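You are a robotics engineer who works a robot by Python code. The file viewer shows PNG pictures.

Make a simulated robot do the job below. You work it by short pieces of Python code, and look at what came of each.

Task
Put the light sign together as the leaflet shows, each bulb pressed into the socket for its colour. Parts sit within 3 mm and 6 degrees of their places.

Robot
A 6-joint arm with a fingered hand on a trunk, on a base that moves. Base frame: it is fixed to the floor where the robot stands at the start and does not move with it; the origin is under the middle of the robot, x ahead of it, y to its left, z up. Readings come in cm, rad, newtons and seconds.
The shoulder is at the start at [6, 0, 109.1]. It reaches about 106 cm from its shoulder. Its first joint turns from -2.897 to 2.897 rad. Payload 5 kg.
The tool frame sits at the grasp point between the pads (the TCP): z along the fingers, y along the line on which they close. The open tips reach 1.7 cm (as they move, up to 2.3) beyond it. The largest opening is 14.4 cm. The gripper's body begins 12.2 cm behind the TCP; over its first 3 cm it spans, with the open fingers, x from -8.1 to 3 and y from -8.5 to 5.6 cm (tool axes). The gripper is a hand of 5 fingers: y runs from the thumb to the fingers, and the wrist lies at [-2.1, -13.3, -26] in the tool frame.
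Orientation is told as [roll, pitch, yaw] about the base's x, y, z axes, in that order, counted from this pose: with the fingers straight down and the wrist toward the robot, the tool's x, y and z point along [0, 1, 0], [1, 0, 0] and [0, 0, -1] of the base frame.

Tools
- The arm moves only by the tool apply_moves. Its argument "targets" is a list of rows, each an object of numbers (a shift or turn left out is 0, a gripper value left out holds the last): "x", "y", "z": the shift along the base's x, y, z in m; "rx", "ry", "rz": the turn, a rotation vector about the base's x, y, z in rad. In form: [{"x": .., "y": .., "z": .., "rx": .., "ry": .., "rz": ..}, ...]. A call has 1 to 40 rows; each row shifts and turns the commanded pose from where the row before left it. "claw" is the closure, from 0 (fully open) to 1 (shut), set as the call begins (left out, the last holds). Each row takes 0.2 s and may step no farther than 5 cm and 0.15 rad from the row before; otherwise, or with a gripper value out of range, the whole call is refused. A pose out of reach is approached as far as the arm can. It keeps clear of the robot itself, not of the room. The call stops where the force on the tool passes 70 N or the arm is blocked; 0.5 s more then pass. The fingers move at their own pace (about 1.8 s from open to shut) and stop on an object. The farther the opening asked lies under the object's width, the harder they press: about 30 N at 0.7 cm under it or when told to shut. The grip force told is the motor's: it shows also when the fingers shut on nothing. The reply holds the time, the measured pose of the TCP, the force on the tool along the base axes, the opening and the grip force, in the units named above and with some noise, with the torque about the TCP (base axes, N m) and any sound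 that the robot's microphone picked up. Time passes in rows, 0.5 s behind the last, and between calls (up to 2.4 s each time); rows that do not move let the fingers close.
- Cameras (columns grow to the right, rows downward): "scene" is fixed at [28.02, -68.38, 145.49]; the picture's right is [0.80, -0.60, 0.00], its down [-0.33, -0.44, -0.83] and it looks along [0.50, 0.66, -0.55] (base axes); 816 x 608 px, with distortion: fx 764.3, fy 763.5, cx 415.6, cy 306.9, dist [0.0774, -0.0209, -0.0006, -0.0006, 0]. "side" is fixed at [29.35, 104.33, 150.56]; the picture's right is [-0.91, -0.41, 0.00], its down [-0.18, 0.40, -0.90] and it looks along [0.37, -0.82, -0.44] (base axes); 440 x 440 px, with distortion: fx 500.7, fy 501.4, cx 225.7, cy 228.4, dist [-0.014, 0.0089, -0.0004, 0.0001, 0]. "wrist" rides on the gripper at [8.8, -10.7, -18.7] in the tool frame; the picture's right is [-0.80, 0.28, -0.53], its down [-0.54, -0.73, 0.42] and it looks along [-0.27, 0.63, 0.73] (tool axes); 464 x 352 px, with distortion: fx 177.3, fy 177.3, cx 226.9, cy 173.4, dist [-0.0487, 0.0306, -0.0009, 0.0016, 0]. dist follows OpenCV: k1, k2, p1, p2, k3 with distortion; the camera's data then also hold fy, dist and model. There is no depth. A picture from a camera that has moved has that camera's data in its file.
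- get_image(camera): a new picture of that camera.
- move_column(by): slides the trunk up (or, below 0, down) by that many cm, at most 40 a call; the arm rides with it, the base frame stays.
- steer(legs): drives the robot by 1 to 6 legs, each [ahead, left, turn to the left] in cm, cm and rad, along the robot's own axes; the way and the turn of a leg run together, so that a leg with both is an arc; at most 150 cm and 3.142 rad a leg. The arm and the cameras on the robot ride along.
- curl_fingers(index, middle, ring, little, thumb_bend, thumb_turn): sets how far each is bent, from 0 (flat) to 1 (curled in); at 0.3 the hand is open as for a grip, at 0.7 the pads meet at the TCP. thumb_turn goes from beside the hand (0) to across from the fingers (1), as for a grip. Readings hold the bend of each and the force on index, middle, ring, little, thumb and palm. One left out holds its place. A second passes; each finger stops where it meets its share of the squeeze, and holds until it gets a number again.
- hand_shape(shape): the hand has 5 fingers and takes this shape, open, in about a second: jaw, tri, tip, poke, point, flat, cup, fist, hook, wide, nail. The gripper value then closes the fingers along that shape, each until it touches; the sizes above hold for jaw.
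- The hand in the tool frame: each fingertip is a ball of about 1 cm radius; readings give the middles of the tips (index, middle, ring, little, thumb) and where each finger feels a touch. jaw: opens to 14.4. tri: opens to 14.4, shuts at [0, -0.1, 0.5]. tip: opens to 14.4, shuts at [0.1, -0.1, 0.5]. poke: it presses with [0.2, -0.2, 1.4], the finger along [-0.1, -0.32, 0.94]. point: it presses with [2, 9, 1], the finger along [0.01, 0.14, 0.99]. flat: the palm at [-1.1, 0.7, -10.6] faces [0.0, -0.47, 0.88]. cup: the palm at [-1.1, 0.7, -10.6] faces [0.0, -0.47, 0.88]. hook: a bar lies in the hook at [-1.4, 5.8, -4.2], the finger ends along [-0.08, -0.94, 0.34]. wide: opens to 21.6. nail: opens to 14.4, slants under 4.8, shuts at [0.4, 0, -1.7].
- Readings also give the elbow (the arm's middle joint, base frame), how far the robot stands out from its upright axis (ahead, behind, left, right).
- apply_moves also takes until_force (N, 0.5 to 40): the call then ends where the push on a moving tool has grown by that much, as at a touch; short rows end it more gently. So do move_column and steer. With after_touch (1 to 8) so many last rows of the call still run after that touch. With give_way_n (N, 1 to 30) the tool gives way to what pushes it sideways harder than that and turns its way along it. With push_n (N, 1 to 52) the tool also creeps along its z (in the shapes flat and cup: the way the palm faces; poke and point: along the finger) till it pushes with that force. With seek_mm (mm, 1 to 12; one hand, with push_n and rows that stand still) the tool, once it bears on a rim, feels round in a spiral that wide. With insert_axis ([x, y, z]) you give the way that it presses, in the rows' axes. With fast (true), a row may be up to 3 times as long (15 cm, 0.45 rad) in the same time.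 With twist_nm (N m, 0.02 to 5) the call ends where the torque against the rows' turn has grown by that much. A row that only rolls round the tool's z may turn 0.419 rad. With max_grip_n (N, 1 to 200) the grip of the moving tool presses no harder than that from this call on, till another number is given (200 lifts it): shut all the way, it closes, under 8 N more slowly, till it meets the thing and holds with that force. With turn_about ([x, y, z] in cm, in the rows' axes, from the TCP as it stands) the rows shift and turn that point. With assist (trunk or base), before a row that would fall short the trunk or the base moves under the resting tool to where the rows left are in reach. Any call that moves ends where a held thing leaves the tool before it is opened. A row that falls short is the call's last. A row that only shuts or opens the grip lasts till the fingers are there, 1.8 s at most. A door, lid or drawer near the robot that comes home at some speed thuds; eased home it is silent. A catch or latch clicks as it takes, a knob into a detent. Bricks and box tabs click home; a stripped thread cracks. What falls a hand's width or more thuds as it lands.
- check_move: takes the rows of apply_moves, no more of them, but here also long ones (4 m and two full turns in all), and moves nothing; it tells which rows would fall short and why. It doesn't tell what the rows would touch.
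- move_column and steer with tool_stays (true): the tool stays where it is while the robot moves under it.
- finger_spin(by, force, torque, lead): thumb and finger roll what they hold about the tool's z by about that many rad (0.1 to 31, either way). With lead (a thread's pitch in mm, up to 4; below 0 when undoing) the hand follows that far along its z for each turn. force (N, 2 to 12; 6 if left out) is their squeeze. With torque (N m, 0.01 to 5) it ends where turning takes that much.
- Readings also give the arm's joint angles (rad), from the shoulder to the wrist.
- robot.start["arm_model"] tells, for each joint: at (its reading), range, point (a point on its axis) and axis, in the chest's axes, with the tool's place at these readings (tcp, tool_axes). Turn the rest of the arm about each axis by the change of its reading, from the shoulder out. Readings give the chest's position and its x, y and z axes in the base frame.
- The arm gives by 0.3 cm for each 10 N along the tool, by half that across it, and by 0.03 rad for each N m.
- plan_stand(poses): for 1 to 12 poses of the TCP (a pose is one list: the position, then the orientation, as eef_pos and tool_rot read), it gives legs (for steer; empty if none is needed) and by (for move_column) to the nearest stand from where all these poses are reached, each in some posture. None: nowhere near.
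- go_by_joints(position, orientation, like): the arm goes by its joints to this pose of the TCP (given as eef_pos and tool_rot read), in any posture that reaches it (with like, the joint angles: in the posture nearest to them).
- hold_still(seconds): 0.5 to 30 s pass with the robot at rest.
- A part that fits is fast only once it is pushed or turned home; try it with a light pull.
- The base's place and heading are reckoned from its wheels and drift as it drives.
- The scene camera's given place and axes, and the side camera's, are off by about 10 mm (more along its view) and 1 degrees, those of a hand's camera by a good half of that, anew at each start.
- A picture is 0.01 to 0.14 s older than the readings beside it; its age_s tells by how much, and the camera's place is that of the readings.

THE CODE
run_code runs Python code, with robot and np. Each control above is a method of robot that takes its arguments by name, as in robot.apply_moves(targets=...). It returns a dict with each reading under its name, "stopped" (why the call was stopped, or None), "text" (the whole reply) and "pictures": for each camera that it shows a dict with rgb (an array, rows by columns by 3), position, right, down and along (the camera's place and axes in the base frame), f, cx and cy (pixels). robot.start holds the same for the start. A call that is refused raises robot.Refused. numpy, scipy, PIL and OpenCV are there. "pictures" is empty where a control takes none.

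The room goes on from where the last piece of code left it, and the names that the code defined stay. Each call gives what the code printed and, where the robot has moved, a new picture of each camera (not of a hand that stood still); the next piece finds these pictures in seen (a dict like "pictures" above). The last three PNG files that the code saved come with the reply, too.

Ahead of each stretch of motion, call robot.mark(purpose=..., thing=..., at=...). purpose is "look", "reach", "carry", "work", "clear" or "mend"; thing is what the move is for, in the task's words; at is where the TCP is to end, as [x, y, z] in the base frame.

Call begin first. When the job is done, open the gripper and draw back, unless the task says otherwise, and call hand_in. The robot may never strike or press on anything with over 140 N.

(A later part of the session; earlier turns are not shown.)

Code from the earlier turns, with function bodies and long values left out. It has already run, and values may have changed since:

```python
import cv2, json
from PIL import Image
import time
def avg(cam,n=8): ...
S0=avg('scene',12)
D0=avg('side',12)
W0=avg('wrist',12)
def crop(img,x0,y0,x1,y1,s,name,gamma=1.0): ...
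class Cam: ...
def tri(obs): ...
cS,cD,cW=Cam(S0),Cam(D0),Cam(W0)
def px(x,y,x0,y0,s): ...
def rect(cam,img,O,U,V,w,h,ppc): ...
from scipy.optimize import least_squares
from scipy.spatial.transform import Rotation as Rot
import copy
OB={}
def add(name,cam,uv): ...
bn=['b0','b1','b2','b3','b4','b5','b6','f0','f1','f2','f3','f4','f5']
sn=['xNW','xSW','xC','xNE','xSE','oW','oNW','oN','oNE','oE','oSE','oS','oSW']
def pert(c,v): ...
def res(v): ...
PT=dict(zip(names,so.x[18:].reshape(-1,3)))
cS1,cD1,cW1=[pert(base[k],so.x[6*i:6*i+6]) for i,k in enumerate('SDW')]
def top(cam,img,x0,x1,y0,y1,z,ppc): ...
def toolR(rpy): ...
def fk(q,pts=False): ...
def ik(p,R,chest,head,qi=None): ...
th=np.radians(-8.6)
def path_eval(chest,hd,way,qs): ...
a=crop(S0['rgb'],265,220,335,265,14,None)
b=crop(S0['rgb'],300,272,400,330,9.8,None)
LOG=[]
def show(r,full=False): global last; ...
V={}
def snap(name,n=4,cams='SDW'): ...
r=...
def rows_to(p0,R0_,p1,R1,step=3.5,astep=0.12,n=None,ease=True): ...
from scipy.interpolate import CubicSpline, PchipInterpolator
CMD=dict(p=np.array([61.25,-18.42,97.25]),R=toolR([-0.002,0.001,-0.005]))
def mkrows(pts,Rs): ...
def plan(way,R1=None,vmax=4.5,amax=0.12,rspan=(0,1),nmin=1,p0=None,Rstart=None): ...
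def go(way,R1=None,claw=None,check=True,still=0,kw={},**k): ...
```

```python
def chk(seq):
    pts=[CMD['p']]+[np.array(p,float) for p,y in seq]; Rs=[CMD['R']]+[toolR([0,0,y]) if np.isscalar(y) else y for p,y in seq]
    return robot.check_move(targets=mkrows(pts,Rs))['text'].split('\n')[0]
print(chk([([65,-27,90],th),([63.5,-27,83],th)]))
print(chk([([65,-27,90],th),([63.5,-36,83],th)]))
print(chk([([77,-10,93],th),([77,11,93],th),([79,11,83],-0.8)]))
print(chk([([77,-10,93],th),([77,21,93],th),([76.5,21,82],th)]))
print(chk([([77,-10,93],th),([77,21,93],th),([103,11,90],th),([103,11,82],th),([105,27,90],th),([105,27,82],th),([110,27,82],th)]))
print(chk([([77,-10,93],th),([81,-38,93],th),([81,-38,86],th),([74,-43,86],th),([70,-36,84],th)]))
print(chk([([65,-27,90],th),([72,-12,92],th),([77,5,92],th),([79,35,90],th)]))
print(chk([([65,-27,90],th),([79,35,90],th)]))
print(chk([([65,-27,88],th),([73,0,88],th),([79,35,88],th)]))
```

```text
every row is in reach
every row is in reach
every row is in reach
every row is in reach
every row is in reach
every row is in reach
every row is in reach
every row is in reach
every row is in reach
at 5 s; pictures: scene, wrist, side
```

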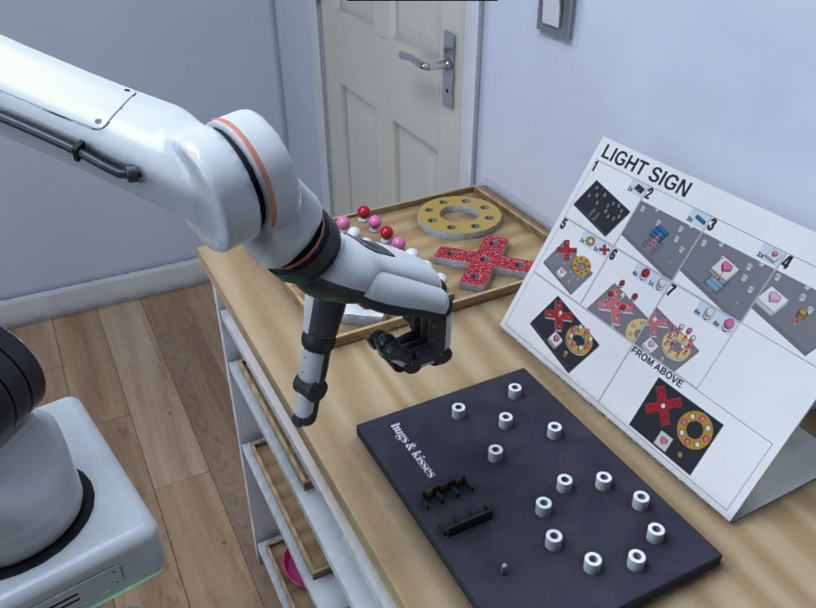

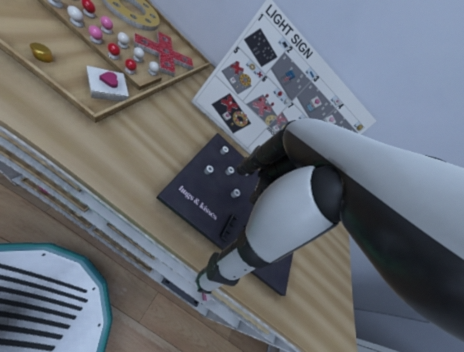

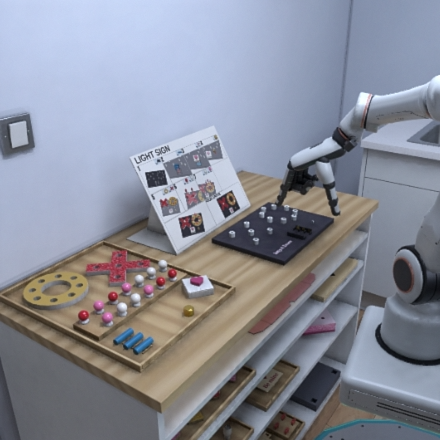

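```python
robot.mark(purpose='reach',thing='first battery',at=[79.2,35,89])
go([[71,-9,95.5],[77.5,9,93.5]],toolR([0,0,th]),claw=0.82)
snap('mid1')
go([[78.5,24,92],[79.2,35,89.5]])
snap('hov1')
print(last['text'])
a=crop(V['hov1']['W']['rgb'],130,110,330,290,6,'a.png')
a=crop(V['mid1']['S']['rgb'],300,190,440,330,7,None); b=crop(V['hov1']['D']['rgb'],90,260,190,360,9.8,None)
Image.fromarray(np.hstack([a,b])).save('b.png')
```

```text
Traceback (most recent call last):
  File "code11", line 3, in <module>
    go([[71,-9,95.5],[77.5,9,93.5]],toolR([0,0,th]),claw=0.82)
    ~~^^^^^^^^^^^^^^^^^^^^^^^^^^^^^^^^^^^^^^^^^^^^^^^^^^^^^^^^
  File "code9", line 32, in go
    r=robot.apply_moves(targets=rows,**kw)
Refused: a row must be an object with the names that the interface gives
at 5 s; pictures: scene, wrist, side
```

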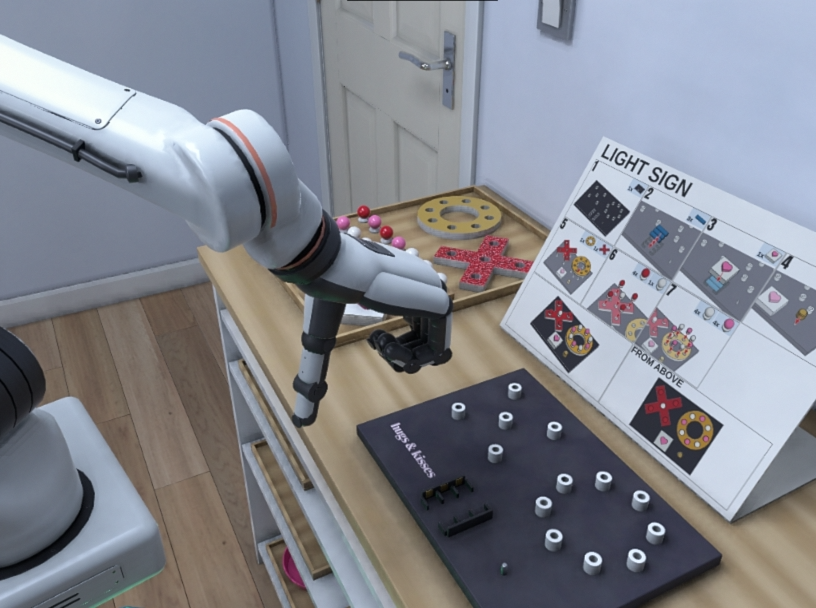

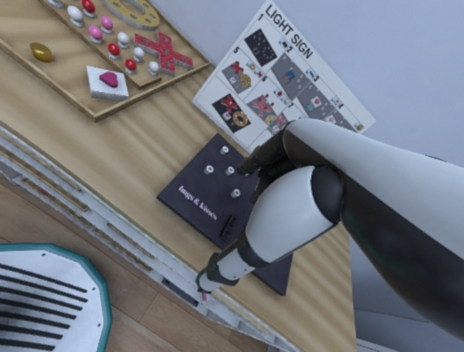

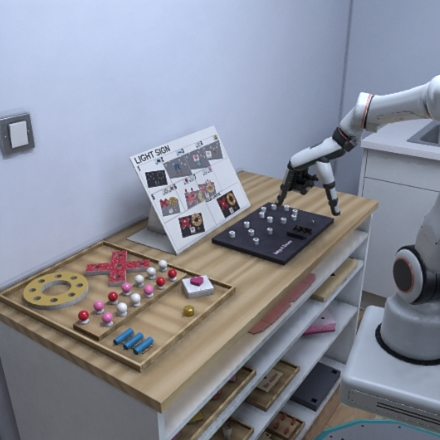

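```python
def go(way,R1=None,claw=None,check=True,still=0,kw={},**k):
    rows,pts,Rs=plan(way,R1,**k)
    rows=rows+[dict(x=0.0) for i in range(still)]
    if check:
        t=robot.check_move(targets=rows)['text']
        if not t.startswith('every row'): raise RuntimeError('CHECK: '+t)
    kw=dict(kw)
    if claw is not None: kw['claw']=float(claw)
    r=robot.apply_moves(targets=rows,**kw)
    if r['stopped'] is None: CMD['p']=pts[-1].copy(); CMD['R']=Rs[-1]
    else: CMD['p']=np.array(r['eef_pos']); CMD['R']=toolR(r['tool_rot'])
    return show(r)
robot.mark(purpose='reach',thing='first battery',at=[79.2,35,89])
go([[71,-9,95.5],[77.5,9,93.5]],toolR([0,0,th]),claw=0.82)
snap('mid1')
go([[78.5,24,92],[79.2,35,89.5]])
snap('hov1')
print(last['text'])
a=crop(V['hov1']['W']['rgb'],130,110,330,290,6,'a.png')
a=crop(V['mid1']['S']['rgb'],300,190,440,330,7,None); b=crop(V['hov1']['D']['rgb'],90,260,190,360,9.8,None)
Image.fromarray(np.hstack([a,b])).save('b.png')
```

```text
t:7.1 | eef_pos:[77.43, 9.0, 93.55] | tool_rot:[0.002, 0.001, -0.149] | wrist_force:[0.4, 0.3, 0.7] | wrist_torque:[0.01, -0.02, -0.01] | grip_width:2.6 | finger_force:0.1 | stop: None
   idx [0.45, 2.13, -1.65] th [0.31, -2.38, -1.85] ff [0.0, 0.1, 0.0, 0.0, 0.1, 0.1] joints allow a turn about the tool's z of: [3.665, 0.0]
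t:9.7 | eef_pos:[79.39, 35.09, 89.49] | tool_rot:[0.0, 0.0, -0.148] | wrist_force:[0.7, 0.5, -0.2] | wrist_torque:[0.04, -0.03, -0.01] | grip_width:2.48 | finger_force:0.1 | stop: None
   idx [0.34, 2.32, -1.66] th [0.26, -2.4, -1.71] ff [0.0, 0.0, 0.0, 0.0, 0.0, 0.1] joints allow a turn about the tool's z of: [1.92, -0.524]
t: 9.7
eef_pos: [79.39, 35.09, 89.49]
tool_rot: [0.0, 0.0, -0.148]
wrist_force: [0.7, 0.5, -0.2]
wrist_torque: [0.04, -0.03, -0.01]
grip_width: 2.48
finger_force: 0.1
shape: nail
bend: [0.72, 0.93, 0.95, 0.96, 0.48, 1.0]
finger forces: [0.0, 0.0, 0.0, 0.0, 0.0, 0.1]
fingertips: [[0.34, 2.32, -1.66], [-1.16, -0.53, -6.67], [-3.62, -1.06, -7.86], [-5.06, -1.08, -8.84], [0.26, -2.4, -1.71]]
joint angles: [-0.675, 0.173, 0.0, 1.885, -0.935, 0.864, 1.045]
elbow: [35.9, 11.06, 131.24]
joints allow a turn about the tool's z of: [1.92, -0.524]
trunk travel left (down, up): [-38.0, 21.0]
robot x, y, heading: [21.98, 5.0, -0.004]
stands out: [65.4, 31.9, 42.7, 31.9]
chest position: [22.17, 5.06, 97.18]
chest axes: [[1.0, -0.0041, -0.0007], [0.0041, 1.0, -0.0012], [0.0007, 0.0012, 1.0]]
at 10 s; pictures: scene, wrist, side, a.png, b.png
```

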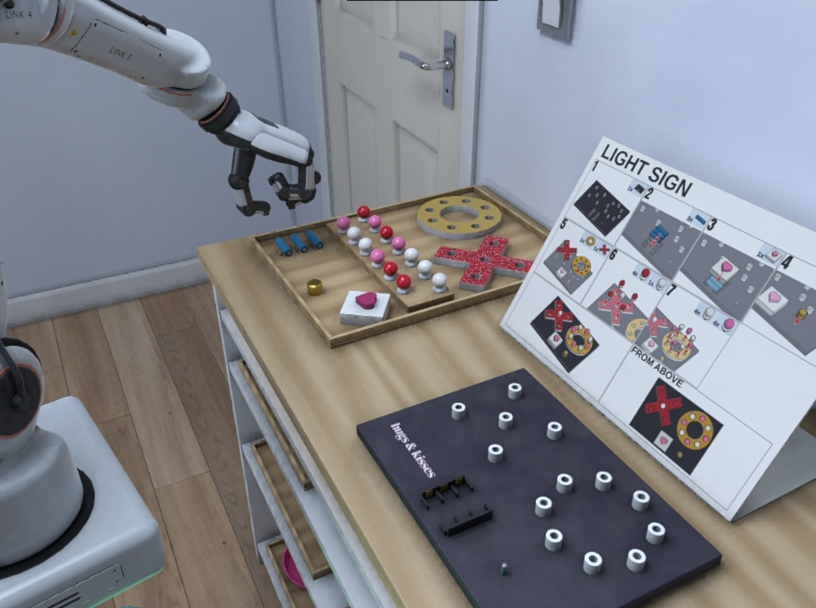

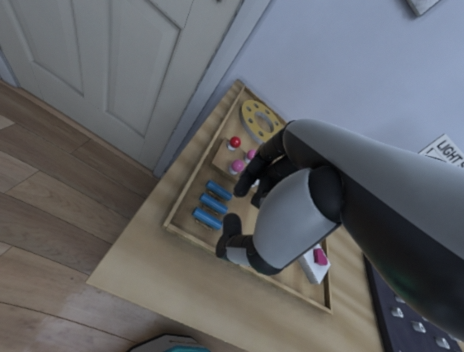

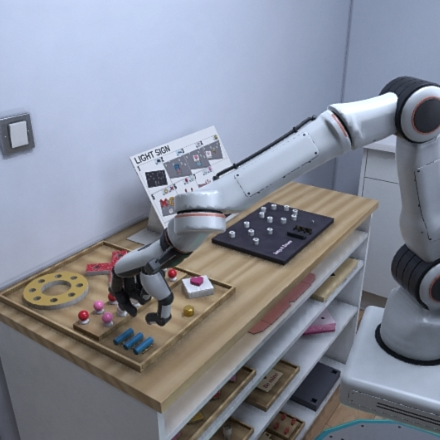

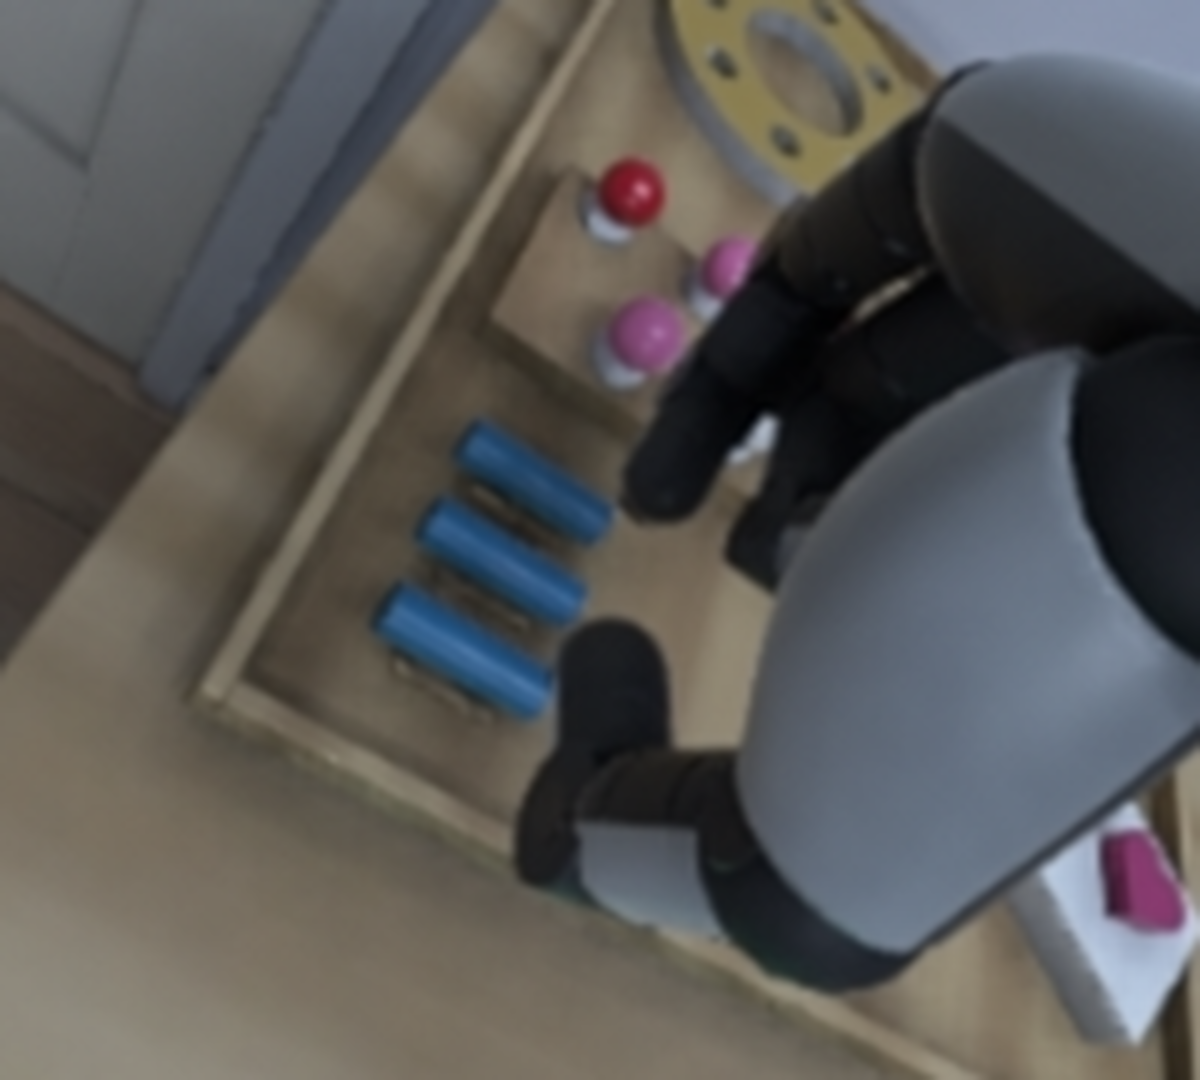

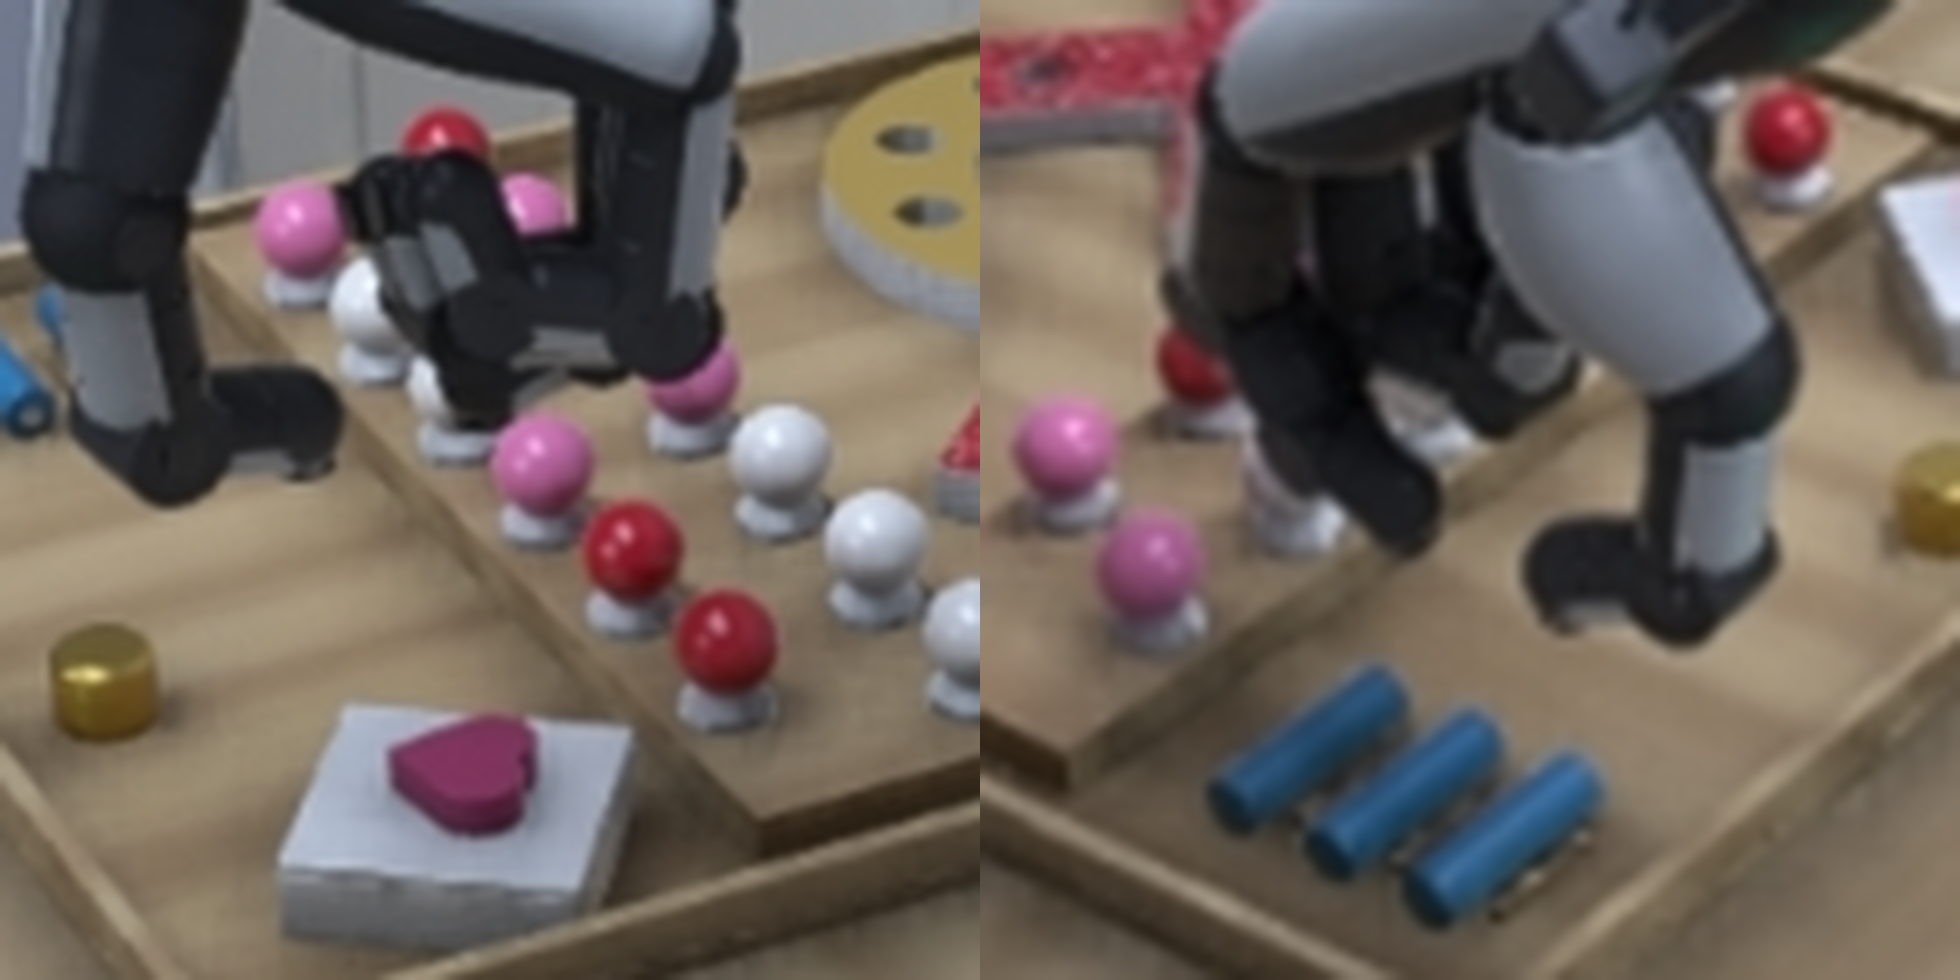

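```python
from scipy.ndimage import gaussian_filter, binary_dilation
EZ=np.array([0,0,1.])
def hit(o,D,pr):
    """returns t, normal, sublabel"""
    k=pr[0]; N=len(D); INF=np.full(N,np.inf)
    if k=='sph':
        c,r=pr[1],pr[2]; oc=o-c; b=D@oc; q=b*b-(oc@oc-r*r); t=np.where(q>0,-b-np.sqrt(np.maximum(q,0)),np.inf)
        n=(oc+D*np.where(q>0,t,0)[:,None])/r; return t,n,np.zeros(N,int)
    if k=='cyl':  # a, b, r, rin(optional: painted hole on cap b)
        a,b_,r=pr[1],pr[2],pr[3]; rin=pr[4] if len(pr)>4 else 0
        L=np.linalg.norm(b_-a); ax=(b_-a)/L; oc=o-a; da=D@ax; oa=oc@ax
        Dp=D-np.outer(da,ax); op=oc-oa*ax; A=(Dp*Dp).sum(1); B=Dp@op; C=op@op-r*r; q=B*B-A*C
        t=np.where(q>0,(-B-np.sqrt(np.maximum(q,0)))/A,np.inf); h=oa+da*np.where(q>0,t,0)
        t=np.where((h>=0)&(h<=L),t,np.inf); n=(op+Dp*np.where(np.isfinite(t),t,0)[:,None])/r; sub=np.zeros(N,int)
        for hh,sg in ((0,-1),(L,1)):
            if (oa-hh)*sg>0:
                tc=(hh-oa)/da; rr=np.linalg.norm(op+Dp*tc[:,None],axis=1); m=(rr<r)&(tc>0)&(tc<t)
                t=np.where(m,tc,t); n[m]=ax*sg; sub[m]=1
                if sg==1 and rin: sub[m&(rr<rin)]=2
        return t,n,sub
    if k=='box':  # centre, R, half
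        c,R,hf=pr[1],pr[2],np.array(pr[3]); ol=(o-c)@R; Dl=D@R
        with np.errstate(all='ignore'):
            t1=(-hf-ol)/Dl; t2=(hf-ol)/Dl
        tn=np.minimum(t1,t2); tf=np.maximum(t1,t2); t=tn.max(1); f=tn.argmax(1); t=np.where(t<tf.min(1),t,np.inf)
        return t,np.zeros((N,3)),1+f
class Patch:
    def __init__(s,cam,img,box,ss=4,sig=0.7,mask=None,bg=None,wt=1.0):
        x0,y0,x1,y1=[int(round(v)) for v in box]; x0=max(x0,0);y0=max(y0,0);x1=min(x1,img.shape[1]);y1=min(y1,img.shape[0])
        s.box=(x0,y0,x1,y1); s.h,s.w=y1-y0,x1-x0; s.ss=ss; s.sig=sig; s.cam=cam; s.wt=wt
        u=x0+(np.arange(s.w*ss)+.5)/ss-.5; v=y0+(np.arange(s.h*ss)+.5)/ss-.5
        uu,vv=np.meshgrid(u,v); rs=np.random.RandomState(0)
        s.D=cam.ray(np.c_[uu.ravel(),vv.ravel()]+(rs.rand(uu.size,2)-.5)/ss*0.9)
        s.I=img[y0:y1,x0:x1].astype(float); s.m=np.ones((s.h,s.w),bool) if mask is None else mask[y0:y1,x0:x1].copy()
        s.bg=None if bg is None else bg[y0:y1,x0:x1].astype(float)
        s.gx,s.gy=np.meshgrid(np.linspace(-1,1,s.w),np.linspace(-1,1,s.h))
    def down(s,a): 
        a=cv2.resize(a.reshape(s.h*s.ss,s.w*s.ss).astype(np.float32),(s.w,s.h),interpolation=cv2.INTER_AREA)
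        return cv2.GaussianBlur(a,(0,0),s.sig,borderType=cv2.BORDER_REPLICATE).astype(float)
    def cast(s,prims):
        T=np.full(len(s.D),np.inf); Lb=np.full(len(s.D),-1); Nn=np.zeros((len(s.D),3))
        for lab,pr in prims:
            t,n,sub=hit(s.cam.pos,s.D,pr); m=t<T; T[m]=t[m]; Lb[m]=lab*10+sub[m]; Nn[m]=n[m]
        return Lb,Nn
    def near(s,prims,k=2):
        Lb,_=s.cast(prims); a=cv2.resize((Lb>=0).reshape(s.h*s.ss,-1).astype(np.float32),(s.w,s.h),interpolation=cv2.INTER_AREA)>0.2
        return binary_dilation(a,iterations=k) if k else a
    def model(s,prims):
        Lb,Nn=s.cast(prims); B=[]; b0=s.down(Lb<0)
        if s.bg is None: B+=[b0,b0*s.gx,b0*s.gy]
        for l in np.unique(Lb[Lb>=0]):
            m=(Lb==l); B.append(s.down(m))
            if l%10==0:
                for k in range(3): B.append(s.down(m*Nn[:,k]))
        M=np.zeros_like(s.I)
        for ch in range(3):
            Bc=B if s.bg is None else B+[b0*s.bg[...,ch],b0]
            A=np.stack([b[s.m] for b in Bc],1); co=np.linalg.solve(A.T@A+1e-3*np.eye(A.shape[1]),A.T@s.I[...,ch][s.m])
            M[...,ch]=np.stack(Bc,-1)@co
        return M
    def res(s,prims):
        r=(s.model(prims)-s.I)[s.m].ravel(); return s.wt*r/np.sqrt(np.sqrt(1+(r/12)**2))
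    def viz(s,prims,H=300):
        M=np.clip(s.model(prims),0,255); M[~s.m]*=0.3
        a=np.hstack([s.I,M]).astype(np.uint8); f=H/s.h
        return cv2.resize(a,(int(a.shape[1]*f),H),interpolation=cv2.INTER_CUBIC)
def gn(f,x0,steps,it=8):
    x=np.array(x0,float); steps=np.array(steps,float); r=f(x); lam=1e-3
    for i in range(it):
        J=np.stack([(f(x+e)-f(x-e))/2 for e in np.diag(steps)],1); H=J.T@J; ok=False
        for k in range(4):
            d=-np.linalg.solve(H+lam*np.diag(np.diag(H))+1e-9*np.eye(len(x)),J.T@r); d=np.clip(d,-6,6)
            r2=f(x+d*steps)
            if r2@r2<r@r: x=x+d*steps; r=r2; lam/=3; ok=True; break
            lam=lam*10+0.05
        if not ok or np.abs(d).max()<0.03: break
    sd=np.sqrt(np.diag(np.linalg.inv(H+1e-9*np.eye(len(x))))*(r@r)/len(r))*steps*3
    return x,np.sqrt(np.mean(r**2)),sd
def bbox(cam,X,rad,pad=3):
    X=np.atleast_2d(X); P_=np.vstack([X+rad*d for d in np.vstack([cam.R,-cam.R])]); uv=cam.proj(P_)
    return (uv[:,0].min()-pad,uv[:,1].min()-pad,uv[:,0].max()+pad+1,uv[:,1].max()+pad+1)
def tile(ims,name,W=1500):
    rows=[];cur=[];w=0
    for a in ims:
        if w+a.shape[1]>W and cur: rows.append(cur);cur=[];w=0
        cur.append(a); w+=a.shape[1]
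    rows.append(cur); out=[]
    Wm=max(sum(a.shape[1] for a in r) for r in rows)
    for r in rows:
        h=max(a.shape[0] for a in r); a=np.hstack([np.pad(a,((0,h-a.shape[0]),(0,0),(0,0))) for a in r]); out.append(np.pad(a,((0,0),(0,Wm-a.shape[1]),(0,0))))
    Image.fromarray(np.vstack(out)).save(name)
def sock(c,ro=0.75,ri=0.33,h=1.35): return [(0,('cyl',c-EZ*h,c,ro,ri))]
def bulb(c,r=1.1,rn=0.55,zc=1.55,rc=1.0,hc=0.3): return [(0,('sph',c,r)),(1,('cyl',c-EZ*zc,c,rn)),(2,('cyl',c-EZ*(zc+hc),c-EZ*zc,rc))]
ims=[]
for n in ['oE','oS','xSW']:
    p=Patch(cS1,S0['rgb'],bbox(cS1,[PT[n],PT[n]-EZ*1.4],0.9)); 
    f=lambda x:sock(np.array([x[0],x[1],PT[n][2]]),x[2],x[3],x[4])
    x,e,sd=gn(lambda x:p.res(f(x)),[*PT[n][:2],.75,.33,1.35],[.03]*5); print(n,x,e,sd); ims.append(p.viz(f(x)))
for n in ['f5','b6','f3']:
    p=Patch(cS1,S0['rgb'],bbox(cS1,[PT[n],PT[n]-EZ*1.4],1.2)); 
    f=lambda x:bulb(np.array([x[0],x[1],PT[n][2]]),*x[2:]); x0=[*PT[n][:2],1.1,.55,1.55,1.,.3]
    p.m&=p.near(f(x0),3)
    x,e,sd=gn(lambda x:p.res(f(x)),x0,[.03]*7); print(n,x,e,sd); ims.append(p.viz(f(x)))
tile(ims,'a.png')
```

```text
oE [ 74.336 -42.805   0.806   0.414   1.277] 6.059540744721187 [0.003 0.002 0.003 0.004 0.015]
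oS [ 69.745 -36.391   0.807   0.404   1.292] 6.591688570994346 [0.003 0.003 0.003 0.005 0.021]
xSW [ 74.668 -15.875   0.796   0.408   1.321] 5.585111469030026 [0.003 0.003 0.004 0.007 0.02 ]
f5 [86.286 10.978  1.119  0.905  1.302  1.012  0.301] 10.288965190012739 [0.024 0.032 0.015 0.024 0.049 0.041 0.089]
b6 [90.893  8.029  1.181  0.8    1.423  1.124  0.066] 8.875451746811711 [0.019 0.021 0.012 0.049 0.047 0.039 0.065]
f3 [87.629 19.858  1.134  0.856  1.36   1.011  0.321] 9.843285252479111 [0.03  0.042 0.018 0.032 0.068 0.057 0.121]
at 10 s; pictures: a.png
```

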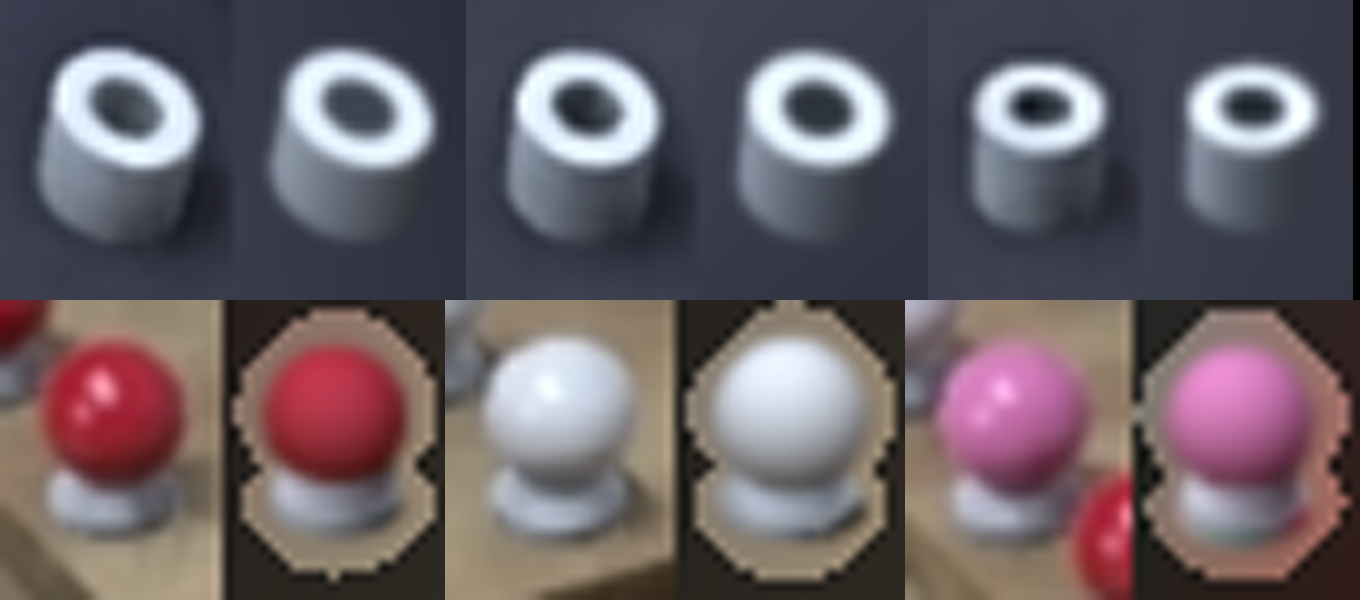

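```python
HE=np.r_[cW.R@(cW1.pos-cW.pos), Rot.from_matrix(cW1.R@cW.R.T).as_rotvec()]
def wcam(p,he=None,dv=None):
    he=HE if he is None else he
    c=Cam(p) if isinstance(p,dict) else copy.copy(p)
    c.pos=c.pos+c.R.T@he[:3]; c.R=Rot.from_rotvec(he[3:6]).as_matrix()@c.R
    return c if dv is None else pert(c,dv)
def overlay(cam,img,pts,box,s,gamma=1.0,lines=(),txt=True):
    b=crop(img,*box,s,None,gamma).copy(); o=np.array([int(box[0]),int(box[1])])
    for n,X in pts.items():
        if (np.array(X)-cam.pos)@cam.R[2]<1: continue
        u=(cam.proj(X)[0]-o+.5)*s-.5
        if np.abs(u).max()>5000: continue
        cv2.drawMarker(b,tuple(int(round(t)) for t in u),(0,255,0),cv2.MARKER_CROSS,9,1)
        if txt: cv2.putText(b,str(n),(int(u[0])+5,int(u[1])-5),0,0.45,(255,255,0),1)
    for Ln in lines:
        u=(cam.proj(Ln)-o+.5)*s-.5
        cv2.polylines(b,[np.round(u*8).astype(np.int32)],False,(0,255,0),1,cv2.LINE_AA,3)
    return b
pts={n:PT[n] for n in bn+sn}
tile([overlay(wcam(V['drive']['W']),V['drive']['W']['rgb'],pts,(40,0,280,220),3),overlay(wcam(V['col']['W']),V['col']['W']['rgb'],pts,(40,0,280,220),3),
      overlay(wcam(V['mid1']['W']),V['mid1']['W']['rgb'],pts,(60,40,464,352),2),overlay(wcam(V['hov1']['W']),V['hov1']['W']['rgb'],pts,(160,90,464,352),2.2)],'a.png')
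```

```text
at 10 s; pictures: a.png
```

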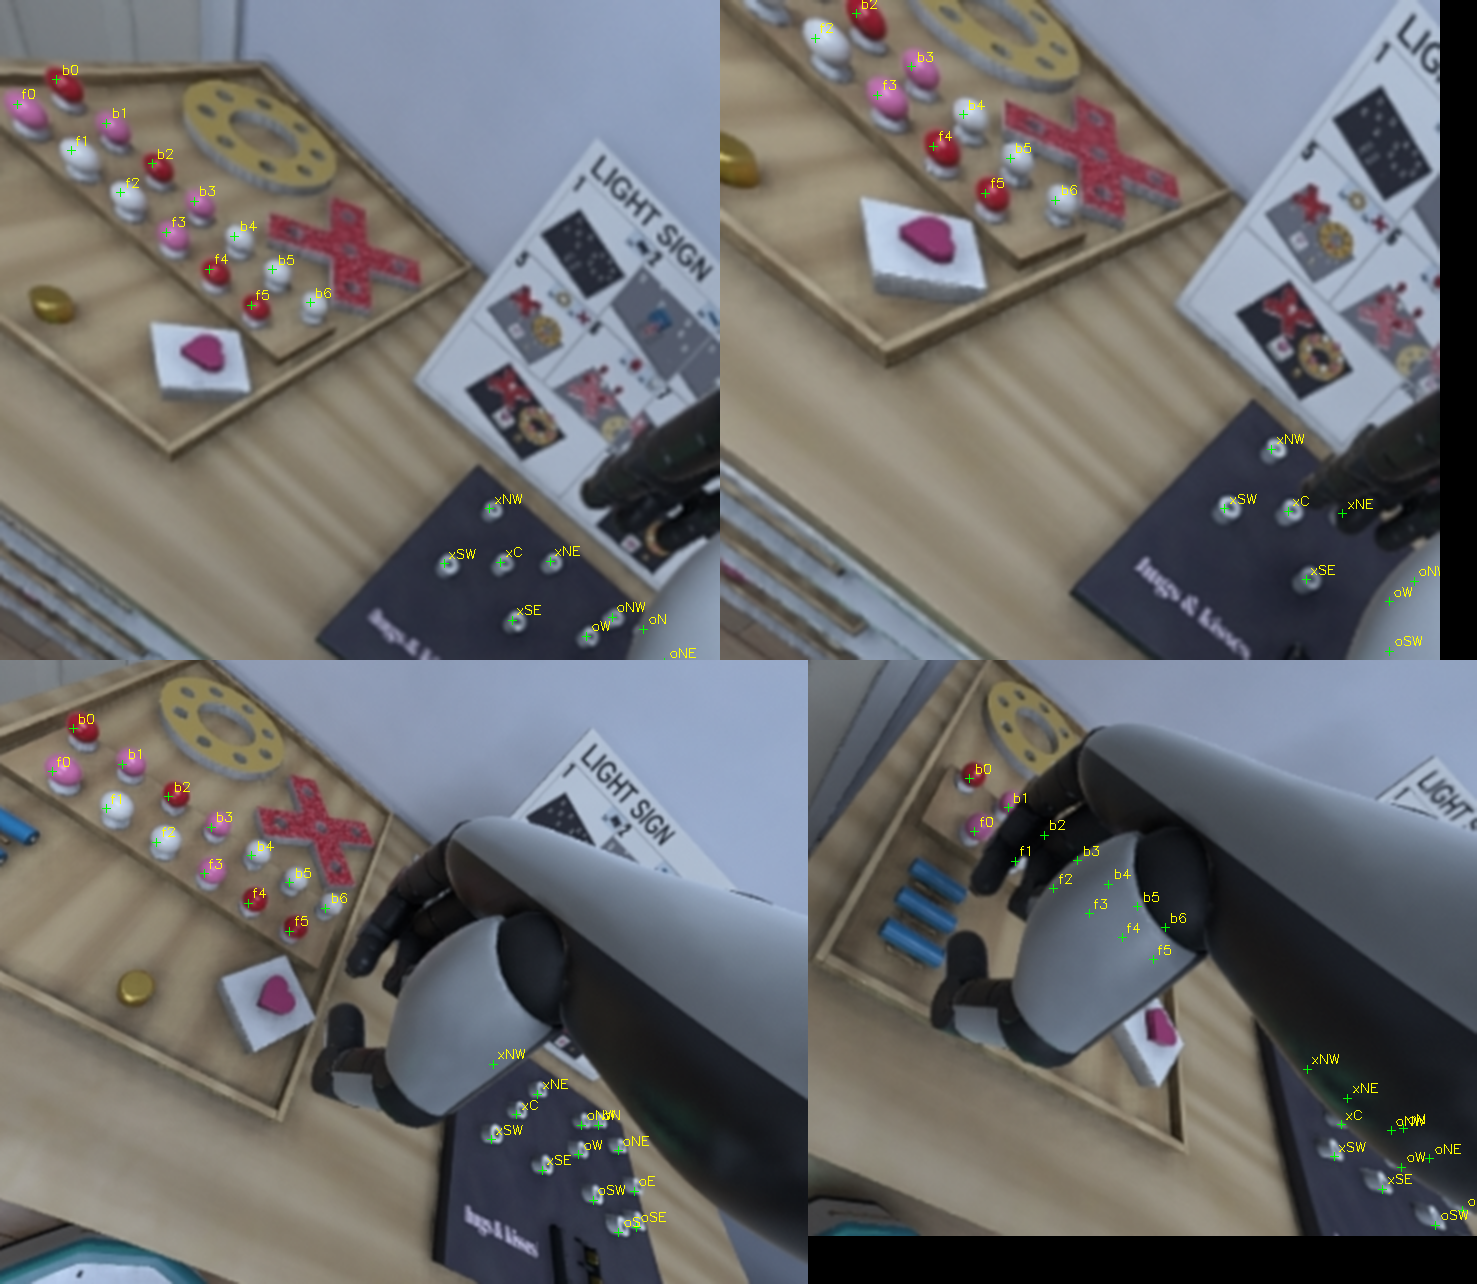

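```python
def perp(cam,X):
    d=X-cam.pos; L=np.linalg.norm(d); d=d/L; a=np.cross(cam.R[1],d); a/=np.linalg.norm(a); b=np.cross(d,a)
    return a*L/cam.K[0,0],b*L/cam.K[0,0]
SIG={'S':0.7,'D':0.7,'W':0.7}
def bulbm(c,l=0): return [(3*l,('sph',c,1.15)),(3*l+1,('cyl',c-EZ*1.5,c,0.6)),(3*l+2,('cyl',c-EZ*1.72,c-EZ*1.45,1.0))]
def meas(cam,img,X,kind,others=(),off=(0,0),mask=None,sig=0.7,search=0,bg=None,ret=False):
    a,b=perp(cam,X); X=X+a*off[0]+b*off[1]
    fn=(lambda c,l=0:[(l,('cyl',c-EZ*1.35,c,0.8,0.4))]) if kind=='s' else bulbm
    p=Patch(cam,img,bbox(cam,[X,X-EZ*1.2],1.2 if kind=='b' else .9,3+search),sig=sig,mask=mask,bg=bg)
    uv=cam.proj(X)[0]; rp=1/np.linalg.norm(a)
    oth=[o-X+a*off[0]+b*off[1] for o in others if 1e-3<np.linalg.norm(cam.proj(o+a*off[0]+b*off[1])[0]-uv)<4.2*rp+3]
    oth=[o for o in oth if np.linalg.norm(o)>1]
    def f(x):
        c=X+a*x[0]+b*x[1]; pr=fn(c)
        for i,o in enumerate(oth): pr=pr+fn(c+o,i+1)
        return pr
    x0=np.zeros(2)
    if search:
        g=[(i,j) for i in np.arange(-search,search+.1,1.) for j in np.arange(-search,search+.1,1.)]
        x0=np.array(g[int(np.argmin([(p.res(f(x))**2).sum() for x in g]))])
    p.m&=p.near(fn(X+a*x0[0]+b*x0[1]),2)
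    x,e,sd=gn(lambda x:p.res(f(x)),x0,[.2,.2])
    out=cam.proj(X+a*x[0]+b*x[1])[0]
    return (out,e,p.viz(f(x),120)) if ret else (out,e)
VIS={'start':bn[1:7]+bn[7:]+sn[:5],'drive':bn[:7]+bn[8:]+sn[:6],'col':['b3','b4','b5','b6','f2','f3','f4','f5','xNW','xSW','xC','xSE'],
     'mid1':[n for n in bn if n!='b6']+['xSW','xC','xSE','oW','oSW','oNE'],'hov1':['b0','f0','xSW','xSE']}
OFF={'start':(0,0),'drive':(2,1),'col':(2.5,0.5),'mid1':(3.5,-0.5),'hov1':(1.5,-2)}
OBS=[]  # (view, cam key, name, uv, sigma)
t0=time.time()
for ck,cam,img in (('S',cS1,S0['rgb']),('D',cD1,D0['rgb'])):
    for n in bn+sn:
        g=bn if n in bn else sn
        uv,e=meas(cam,img,PT[n],'b' if n in bn else 's',[PT[m] for m in g],search=1); OBS.append(('start',ck,n,uv,0.12 if n in sn else 0.2))
ims=[]
for v in VIS:
    cam=wcam(V[v]['W'])
    for n in VIS[v]:
        g=bn if n in bn else sn
        off=OFF[v] if n in bn else ((0,-2) if v in('mid1','hov1') else np.array(OFF[v])*0.4)
        uv,e,im=meas(cam,V[v]['W']['rgb'],PT[n],'b' if n in bn else 's',[PT[m] for m in g],off=off,search=2,ret=True); OBS.append((v,'W',n,uv,0.2)); ims.append(im)
print(time.time()-t0)
tile(ims,'a.png',1900)
```

```text
59.875821113586426
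at 10 s; pictures: a.png
```

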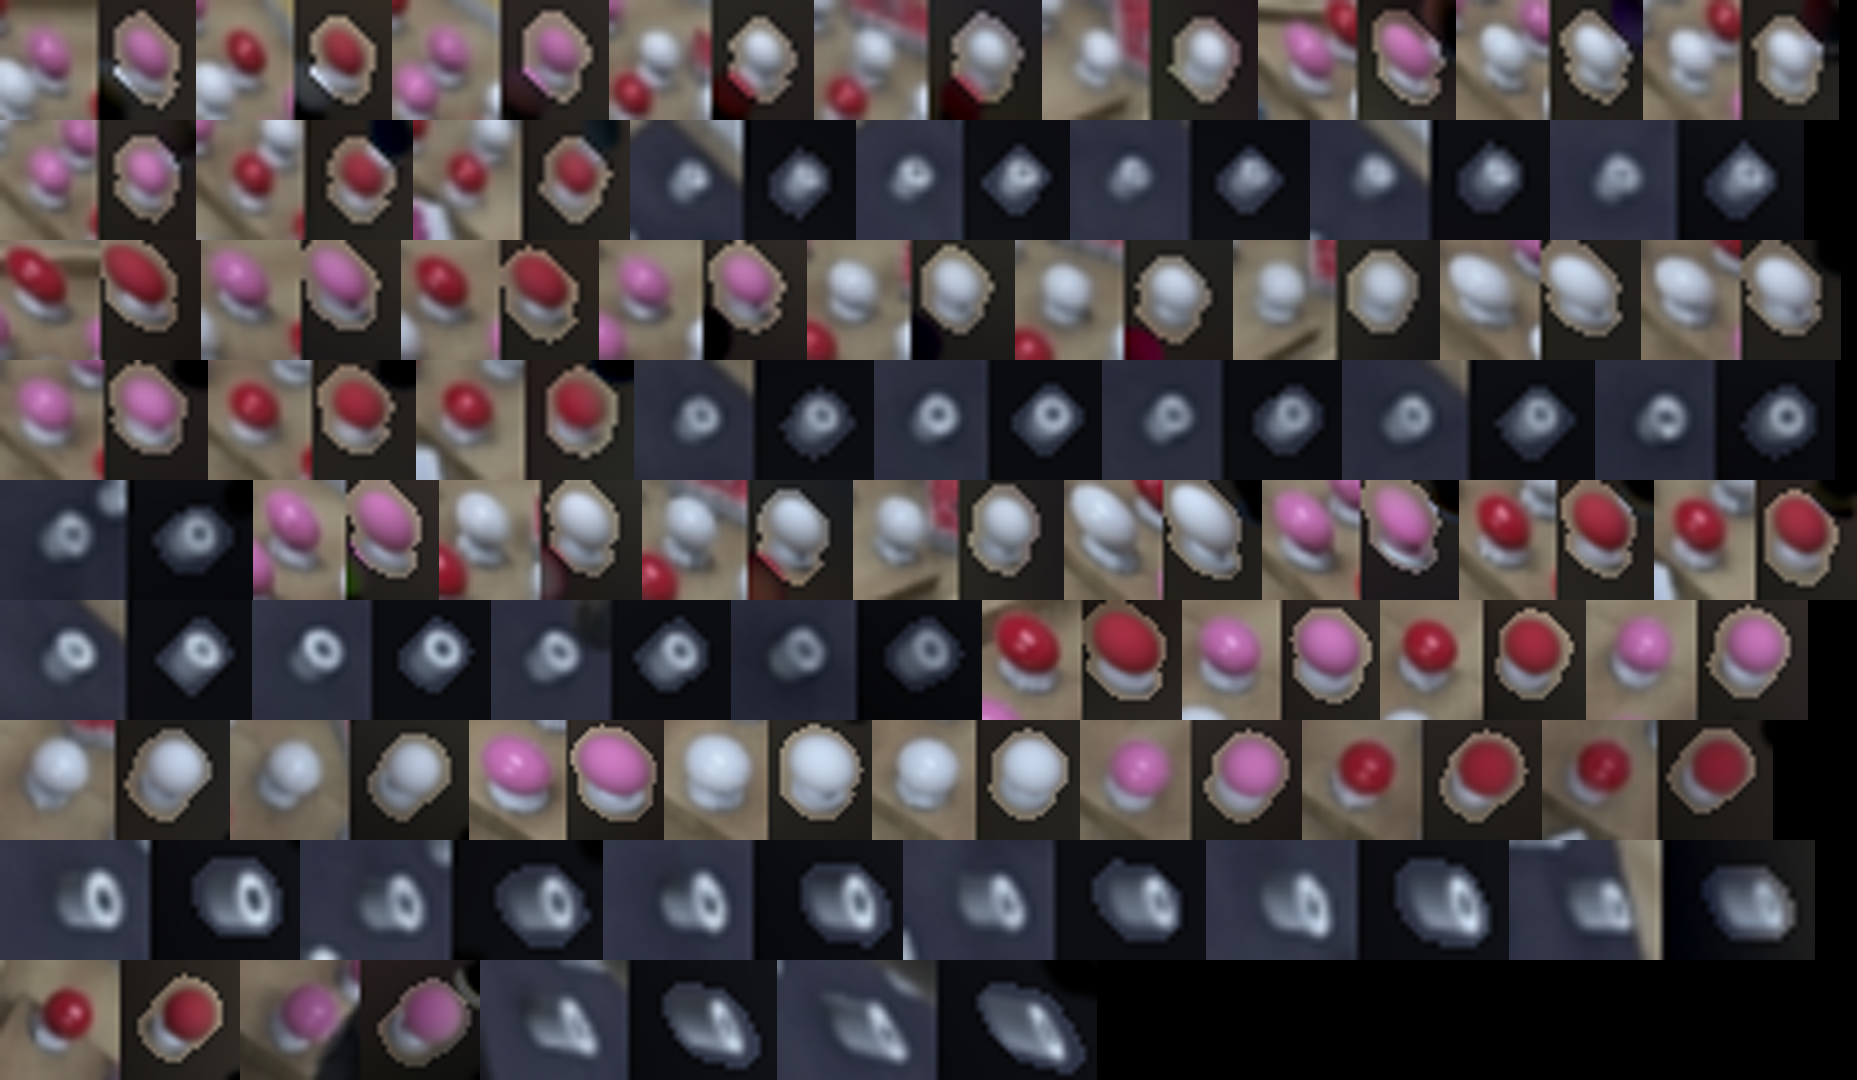

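```python
MAN=[('start',c,n,uv,0.45) for n in OB if n not in bn+sn and n!='knob' for c,uv in OB[n].items()]
Rtc0=None
# camera-in-tool (nominal), from the readings
def cam_in_tool(keys):
    ps=[];Rs=[]
    for k in keys:
        c=Cam(V[k]['W']); r=V[k]['r']; Rt=toolR(r['tool_rot']); ps.append(Rt.T@(c.pos-np.array(r['eef_pos']))); Rs.append(c.R@Rt)
    return np.array(ps),Rot.from_matrix(np.array(Rs))
ps,Rs_=cam_in_tool(list(V)); print(ps); TC=ps.mean(0); RC=Rs_.mean().as_matrix(); print(TC,(Rs_*Rs_.mean().inv()).as_rotvec())
def tool_of(v,dv=None):
    c=Cam(V[v]['W']); 
    if dv is not None: c=pert(c,dv)
    Rt=c.R.T@RC; return c.pos-Rt@TC,Rt
TIPOBS=[]  # (view, cam, tool point, uv, sigma)
def BA(verbose=True):
    global PT,cS1,cD1,HE,DV
    obs=OBS+MAN; names=sorted({o[2] for o in obs}); views=sorted({o[0] for o in obs if o[1]=='W'}|{o[0] for o in TIPOBS})
    nv=len(views); W_={v:Cam(V[v]['W']) for v in views}
    grp={}
    for o in obs: grp.setdefault((o[0],o[1]) if o[1]=='W' else ('',o[1]),[]).append(o)
    G=[(k,np.array([names.index(o[2]) for o in g]),np.array([o[3] for o in g]),np.array([o[4] for o in g])) for k,g in grp.items()]
    def cams(x,v,ck):
        if ck=='S': return pert(cS,x[:6])
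        if ck=='D': return pert(cD,x[6:12])
        i=18+6*views.index(v); return wcam(pert(W_[v],x[i:i+6]),x[12:18])
    def res(x,parts=False):
        X=x[18+6*nv:].reshape(-1,3); r=[]; info={}
        for (v,ck),ii,uv,sg in G:
            e=cams(x,v,ck).proj(X[ii])-uv; r.append((e/sg[:,None]).ravel()); info[v+ck]=np.sqrt((e[sg<0.4]**2).mean()) if (sg<0.4).any() else 0
        for v,ck,pt,uv,sg in TIPOBS:
            i=18+6*views.index(v); c=pert(W_[v],x[i:i+6]); Rt=c.R.T@RC
            e=cams(x,v,ck).proj(c.pos+Rt@(np.array(pt)-TC))[0]-uv; r.append(e/sg); info.setdefault('tips',[]).append((v,ck,e.round(1)))
        for i,s_ in enumerate([1,1,.55]): r+=[x[6*i:6*i+3]/(0.8*s_),x[6*i+3:6*i+6]/(0.011*s_)]
        for j,v in enumerate(views):
            sp=(0.6,0.6,0.1,.002,.002,.01) if v=='start' else (0.08,0.08,0.08,.002,.002,.002)
            r.append(x[18+6*j:24+6*j]/sp)
        for g in (bn,sn):
            z=X[[names.index(n) for n in g if n in names],2]; r.append((z-z.mean())/0.015)
        return info if parts else np.concatenate(r)
    x0=np.r_[cS1.pos-cS.pos,Rot.from_matrix((cS.R.T@cS1.R).T).as_rotvec(),cD1.pos-cD.pos,Rot.from_matrix((cD.R.T@cD1.R).T).as_rotvec(),HE,np.concatenate([DV.get(v,np.zeros(6)) for v in views]),np.array([PT[n] for n in names]).ravel()]
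    so=least_squares(res,x0,loss='soft_l1',f_scale=1.5,x_scale='jac'); x=so.x
    cS1,cD1,HE=pert(cS,x[:6]),pert(cD,x[6:12]),x[12:18].copy()
    DV.update({v:x[18+6*j:24+6*j] for j,v in enumerate(views)}); PT.update(dict(zip(names,x[18+6*nv:].reshape(-1,3))))
    if verbose:
        sd=np.sqrt(np.diag(np.linalg.inv(so.jac.T@so.jac)))
        print(x[:18].reshape(3,6),'\nsd HE',sd[12:18],'sd pt',sd[18+6*nv:].reshape(-1,3)[names.index('xC')])
        for v in views: print(v,DV[v])
        print({k:(round(float(e),2) if k!='tips' else e) for k,e in res(x,True).items()})
DV={}
BA()
for n in bn+sn+['cNW','cSW','cNE','shaft','BL']: print(n,PT[n],end='; ')
def camv(v,ck): return {'S':cS1,'D':cD1}[ck] if ck!='W' else wcam(pert(Cam(V[v]['W']),DV.get(v,np.zeros(6))))
def sil(cam,c,r,n=40):
    a,b=perp(cam,c); a/=np.linalg.norm(a); b/=np.linalg.norm(b); t=np.linspace(0,2*np.pi,n)
    return c+r*(np.outer(np.cos(t),a)+np.outer(np.sin(t),b))
def tips(v):
    p,R=tool_of(v,DV.get(v)); return np.array(V[v]['r']['fingertips'])@R.T+p
def tipview(v,ck,which,half,H=360,gamma=0.55):
    cam=camv(v,ck); T=tips(v)[which]; u=cam.proj(T).mean(0).round()
    return overlay(cam,V[v][ck]['rgb'],{},(u[0]-half,u[1]-half,u[0]+half,u[1]+half),H/2/half,gamma,[sil(cam,t,1.0) for t in T])
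tile([tipview('col','S',[4],20),tipview('col','D',[4],12),tipview('col','W',[4],15),tipview('col','W',[0],15),tipview('mid1','S',[0,4],30),tipview('hov1','S',[0,4],24),tipview('hov1','D',[0,4],24),tipview('mid1','W',[0,4],30),tipview('start','S',[4],30),tipview('mid1','D',[0,4],24),tipview('col','S',[0,1,2,3],40),tipview('nail_open','D',[0],12)],'a.png',1450)
```

```text
[[  8.56  -10.72  -18.68 ]
 [  8.708 -10.841 -18.617]
 [  8.61  -10.633 -18.667]
 [  8.6   -10.651 -18.665]
 [  8.653 -10.666 -18.792]
 [  8.532 -10.725 -18.78 ]]
[  8.61  -10.706 -18.7  ] [[ 0.002  0.002  0.001]
 [-0.001  0.001  0.002]
 [-0.    -0.    -0.003]
 [-0.001 -0.    -0.002]
 [-0.002 -0.002  0.002]
 [ 0.002 -0.     0.001]]
[[-0.469 -0.883  0.855  0.007 -0.005 -0.01 ]
 [ 0.871 -0.387 -0.621 -0.014 -0.006 -0.005]
 [-0.183  0.062 -0.112 -0.006 -0.001  0.   ]] 
sd HE [0.375 0.366 0.372 0.002 0.002 0.002] sd pt [0.363 0.352 0.402]
col [-0.039 -0.036  0.019 -0.001  0.     0.002]
drive [ 0.087  0.026 -0.011 -0.    -0.001  0.   ]
hov1 [ 0.022  0.021  0.045 -0.    -0.001 -0.001]
mid1 [-0.073  0.001 -0.048  0.001  0.001 -0.001]
start [ 0.284 -0.096 -0.011 -0.     0.    -0.002]
{'S': 0.08, 'D': 0.32, 'startW': 0.15, 'driveW': 0.28, 'colW': 0.4, 'mid1W': 0.1, 'hov1W': 0.04}
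b0 [95.627 34.198 86.255]; b1 [94.915 29.757 86.263]; b2 [94.161 25.308 86.259]; b3 [93.455 20.887 86.257]; b4 [92.762 16.486 86.259]; b5 [92.053 12.034 86.255]; b6 [91.39   7.626 86.263]; f0 [90.305 32.701 86.265]; f1 [89.611 28.302 86.254]; f2 [88.914 23.875 86.251]; f3 [88.212 19.493 86.264]; f4 [87.495 15.039 86.26 ]; f5 [86.791 10.615 86.271]; xNW [ 82.889 -17.746  85.886]; xSW [ 74.86  -16.331  85.88 ]; xC [ 78.181 -21.073  85.886]; xNE [ 81.515 -25.799  85.878]; xSE [ 73.465 -24.396  85.878]; oW [ 76.251 -32.275  85.879]; oNW [ 79.854 -34.565  85.878]; oN [ 80.785 -38.744  85.878]; oNE [ 78.507 -42.342  85.876]; oE [ 74.338 -43.291  85.885]; oSE [ 70.741 -40.997  85.877]; oS [ 69.807 -36.822  85.878]; oSW [ 72.084 -33.207  85.881]; cNW [ 87.842 -14.364  84.448]; cSW [ 64.139 -10.2    84.342]; cNE [ 82.184 -47.513  84.45 ]; shaft [ 63.675 -36.203  85.597]; BL [93.7   -3.674 83.038];
at 10 s; pictures: a.png
```

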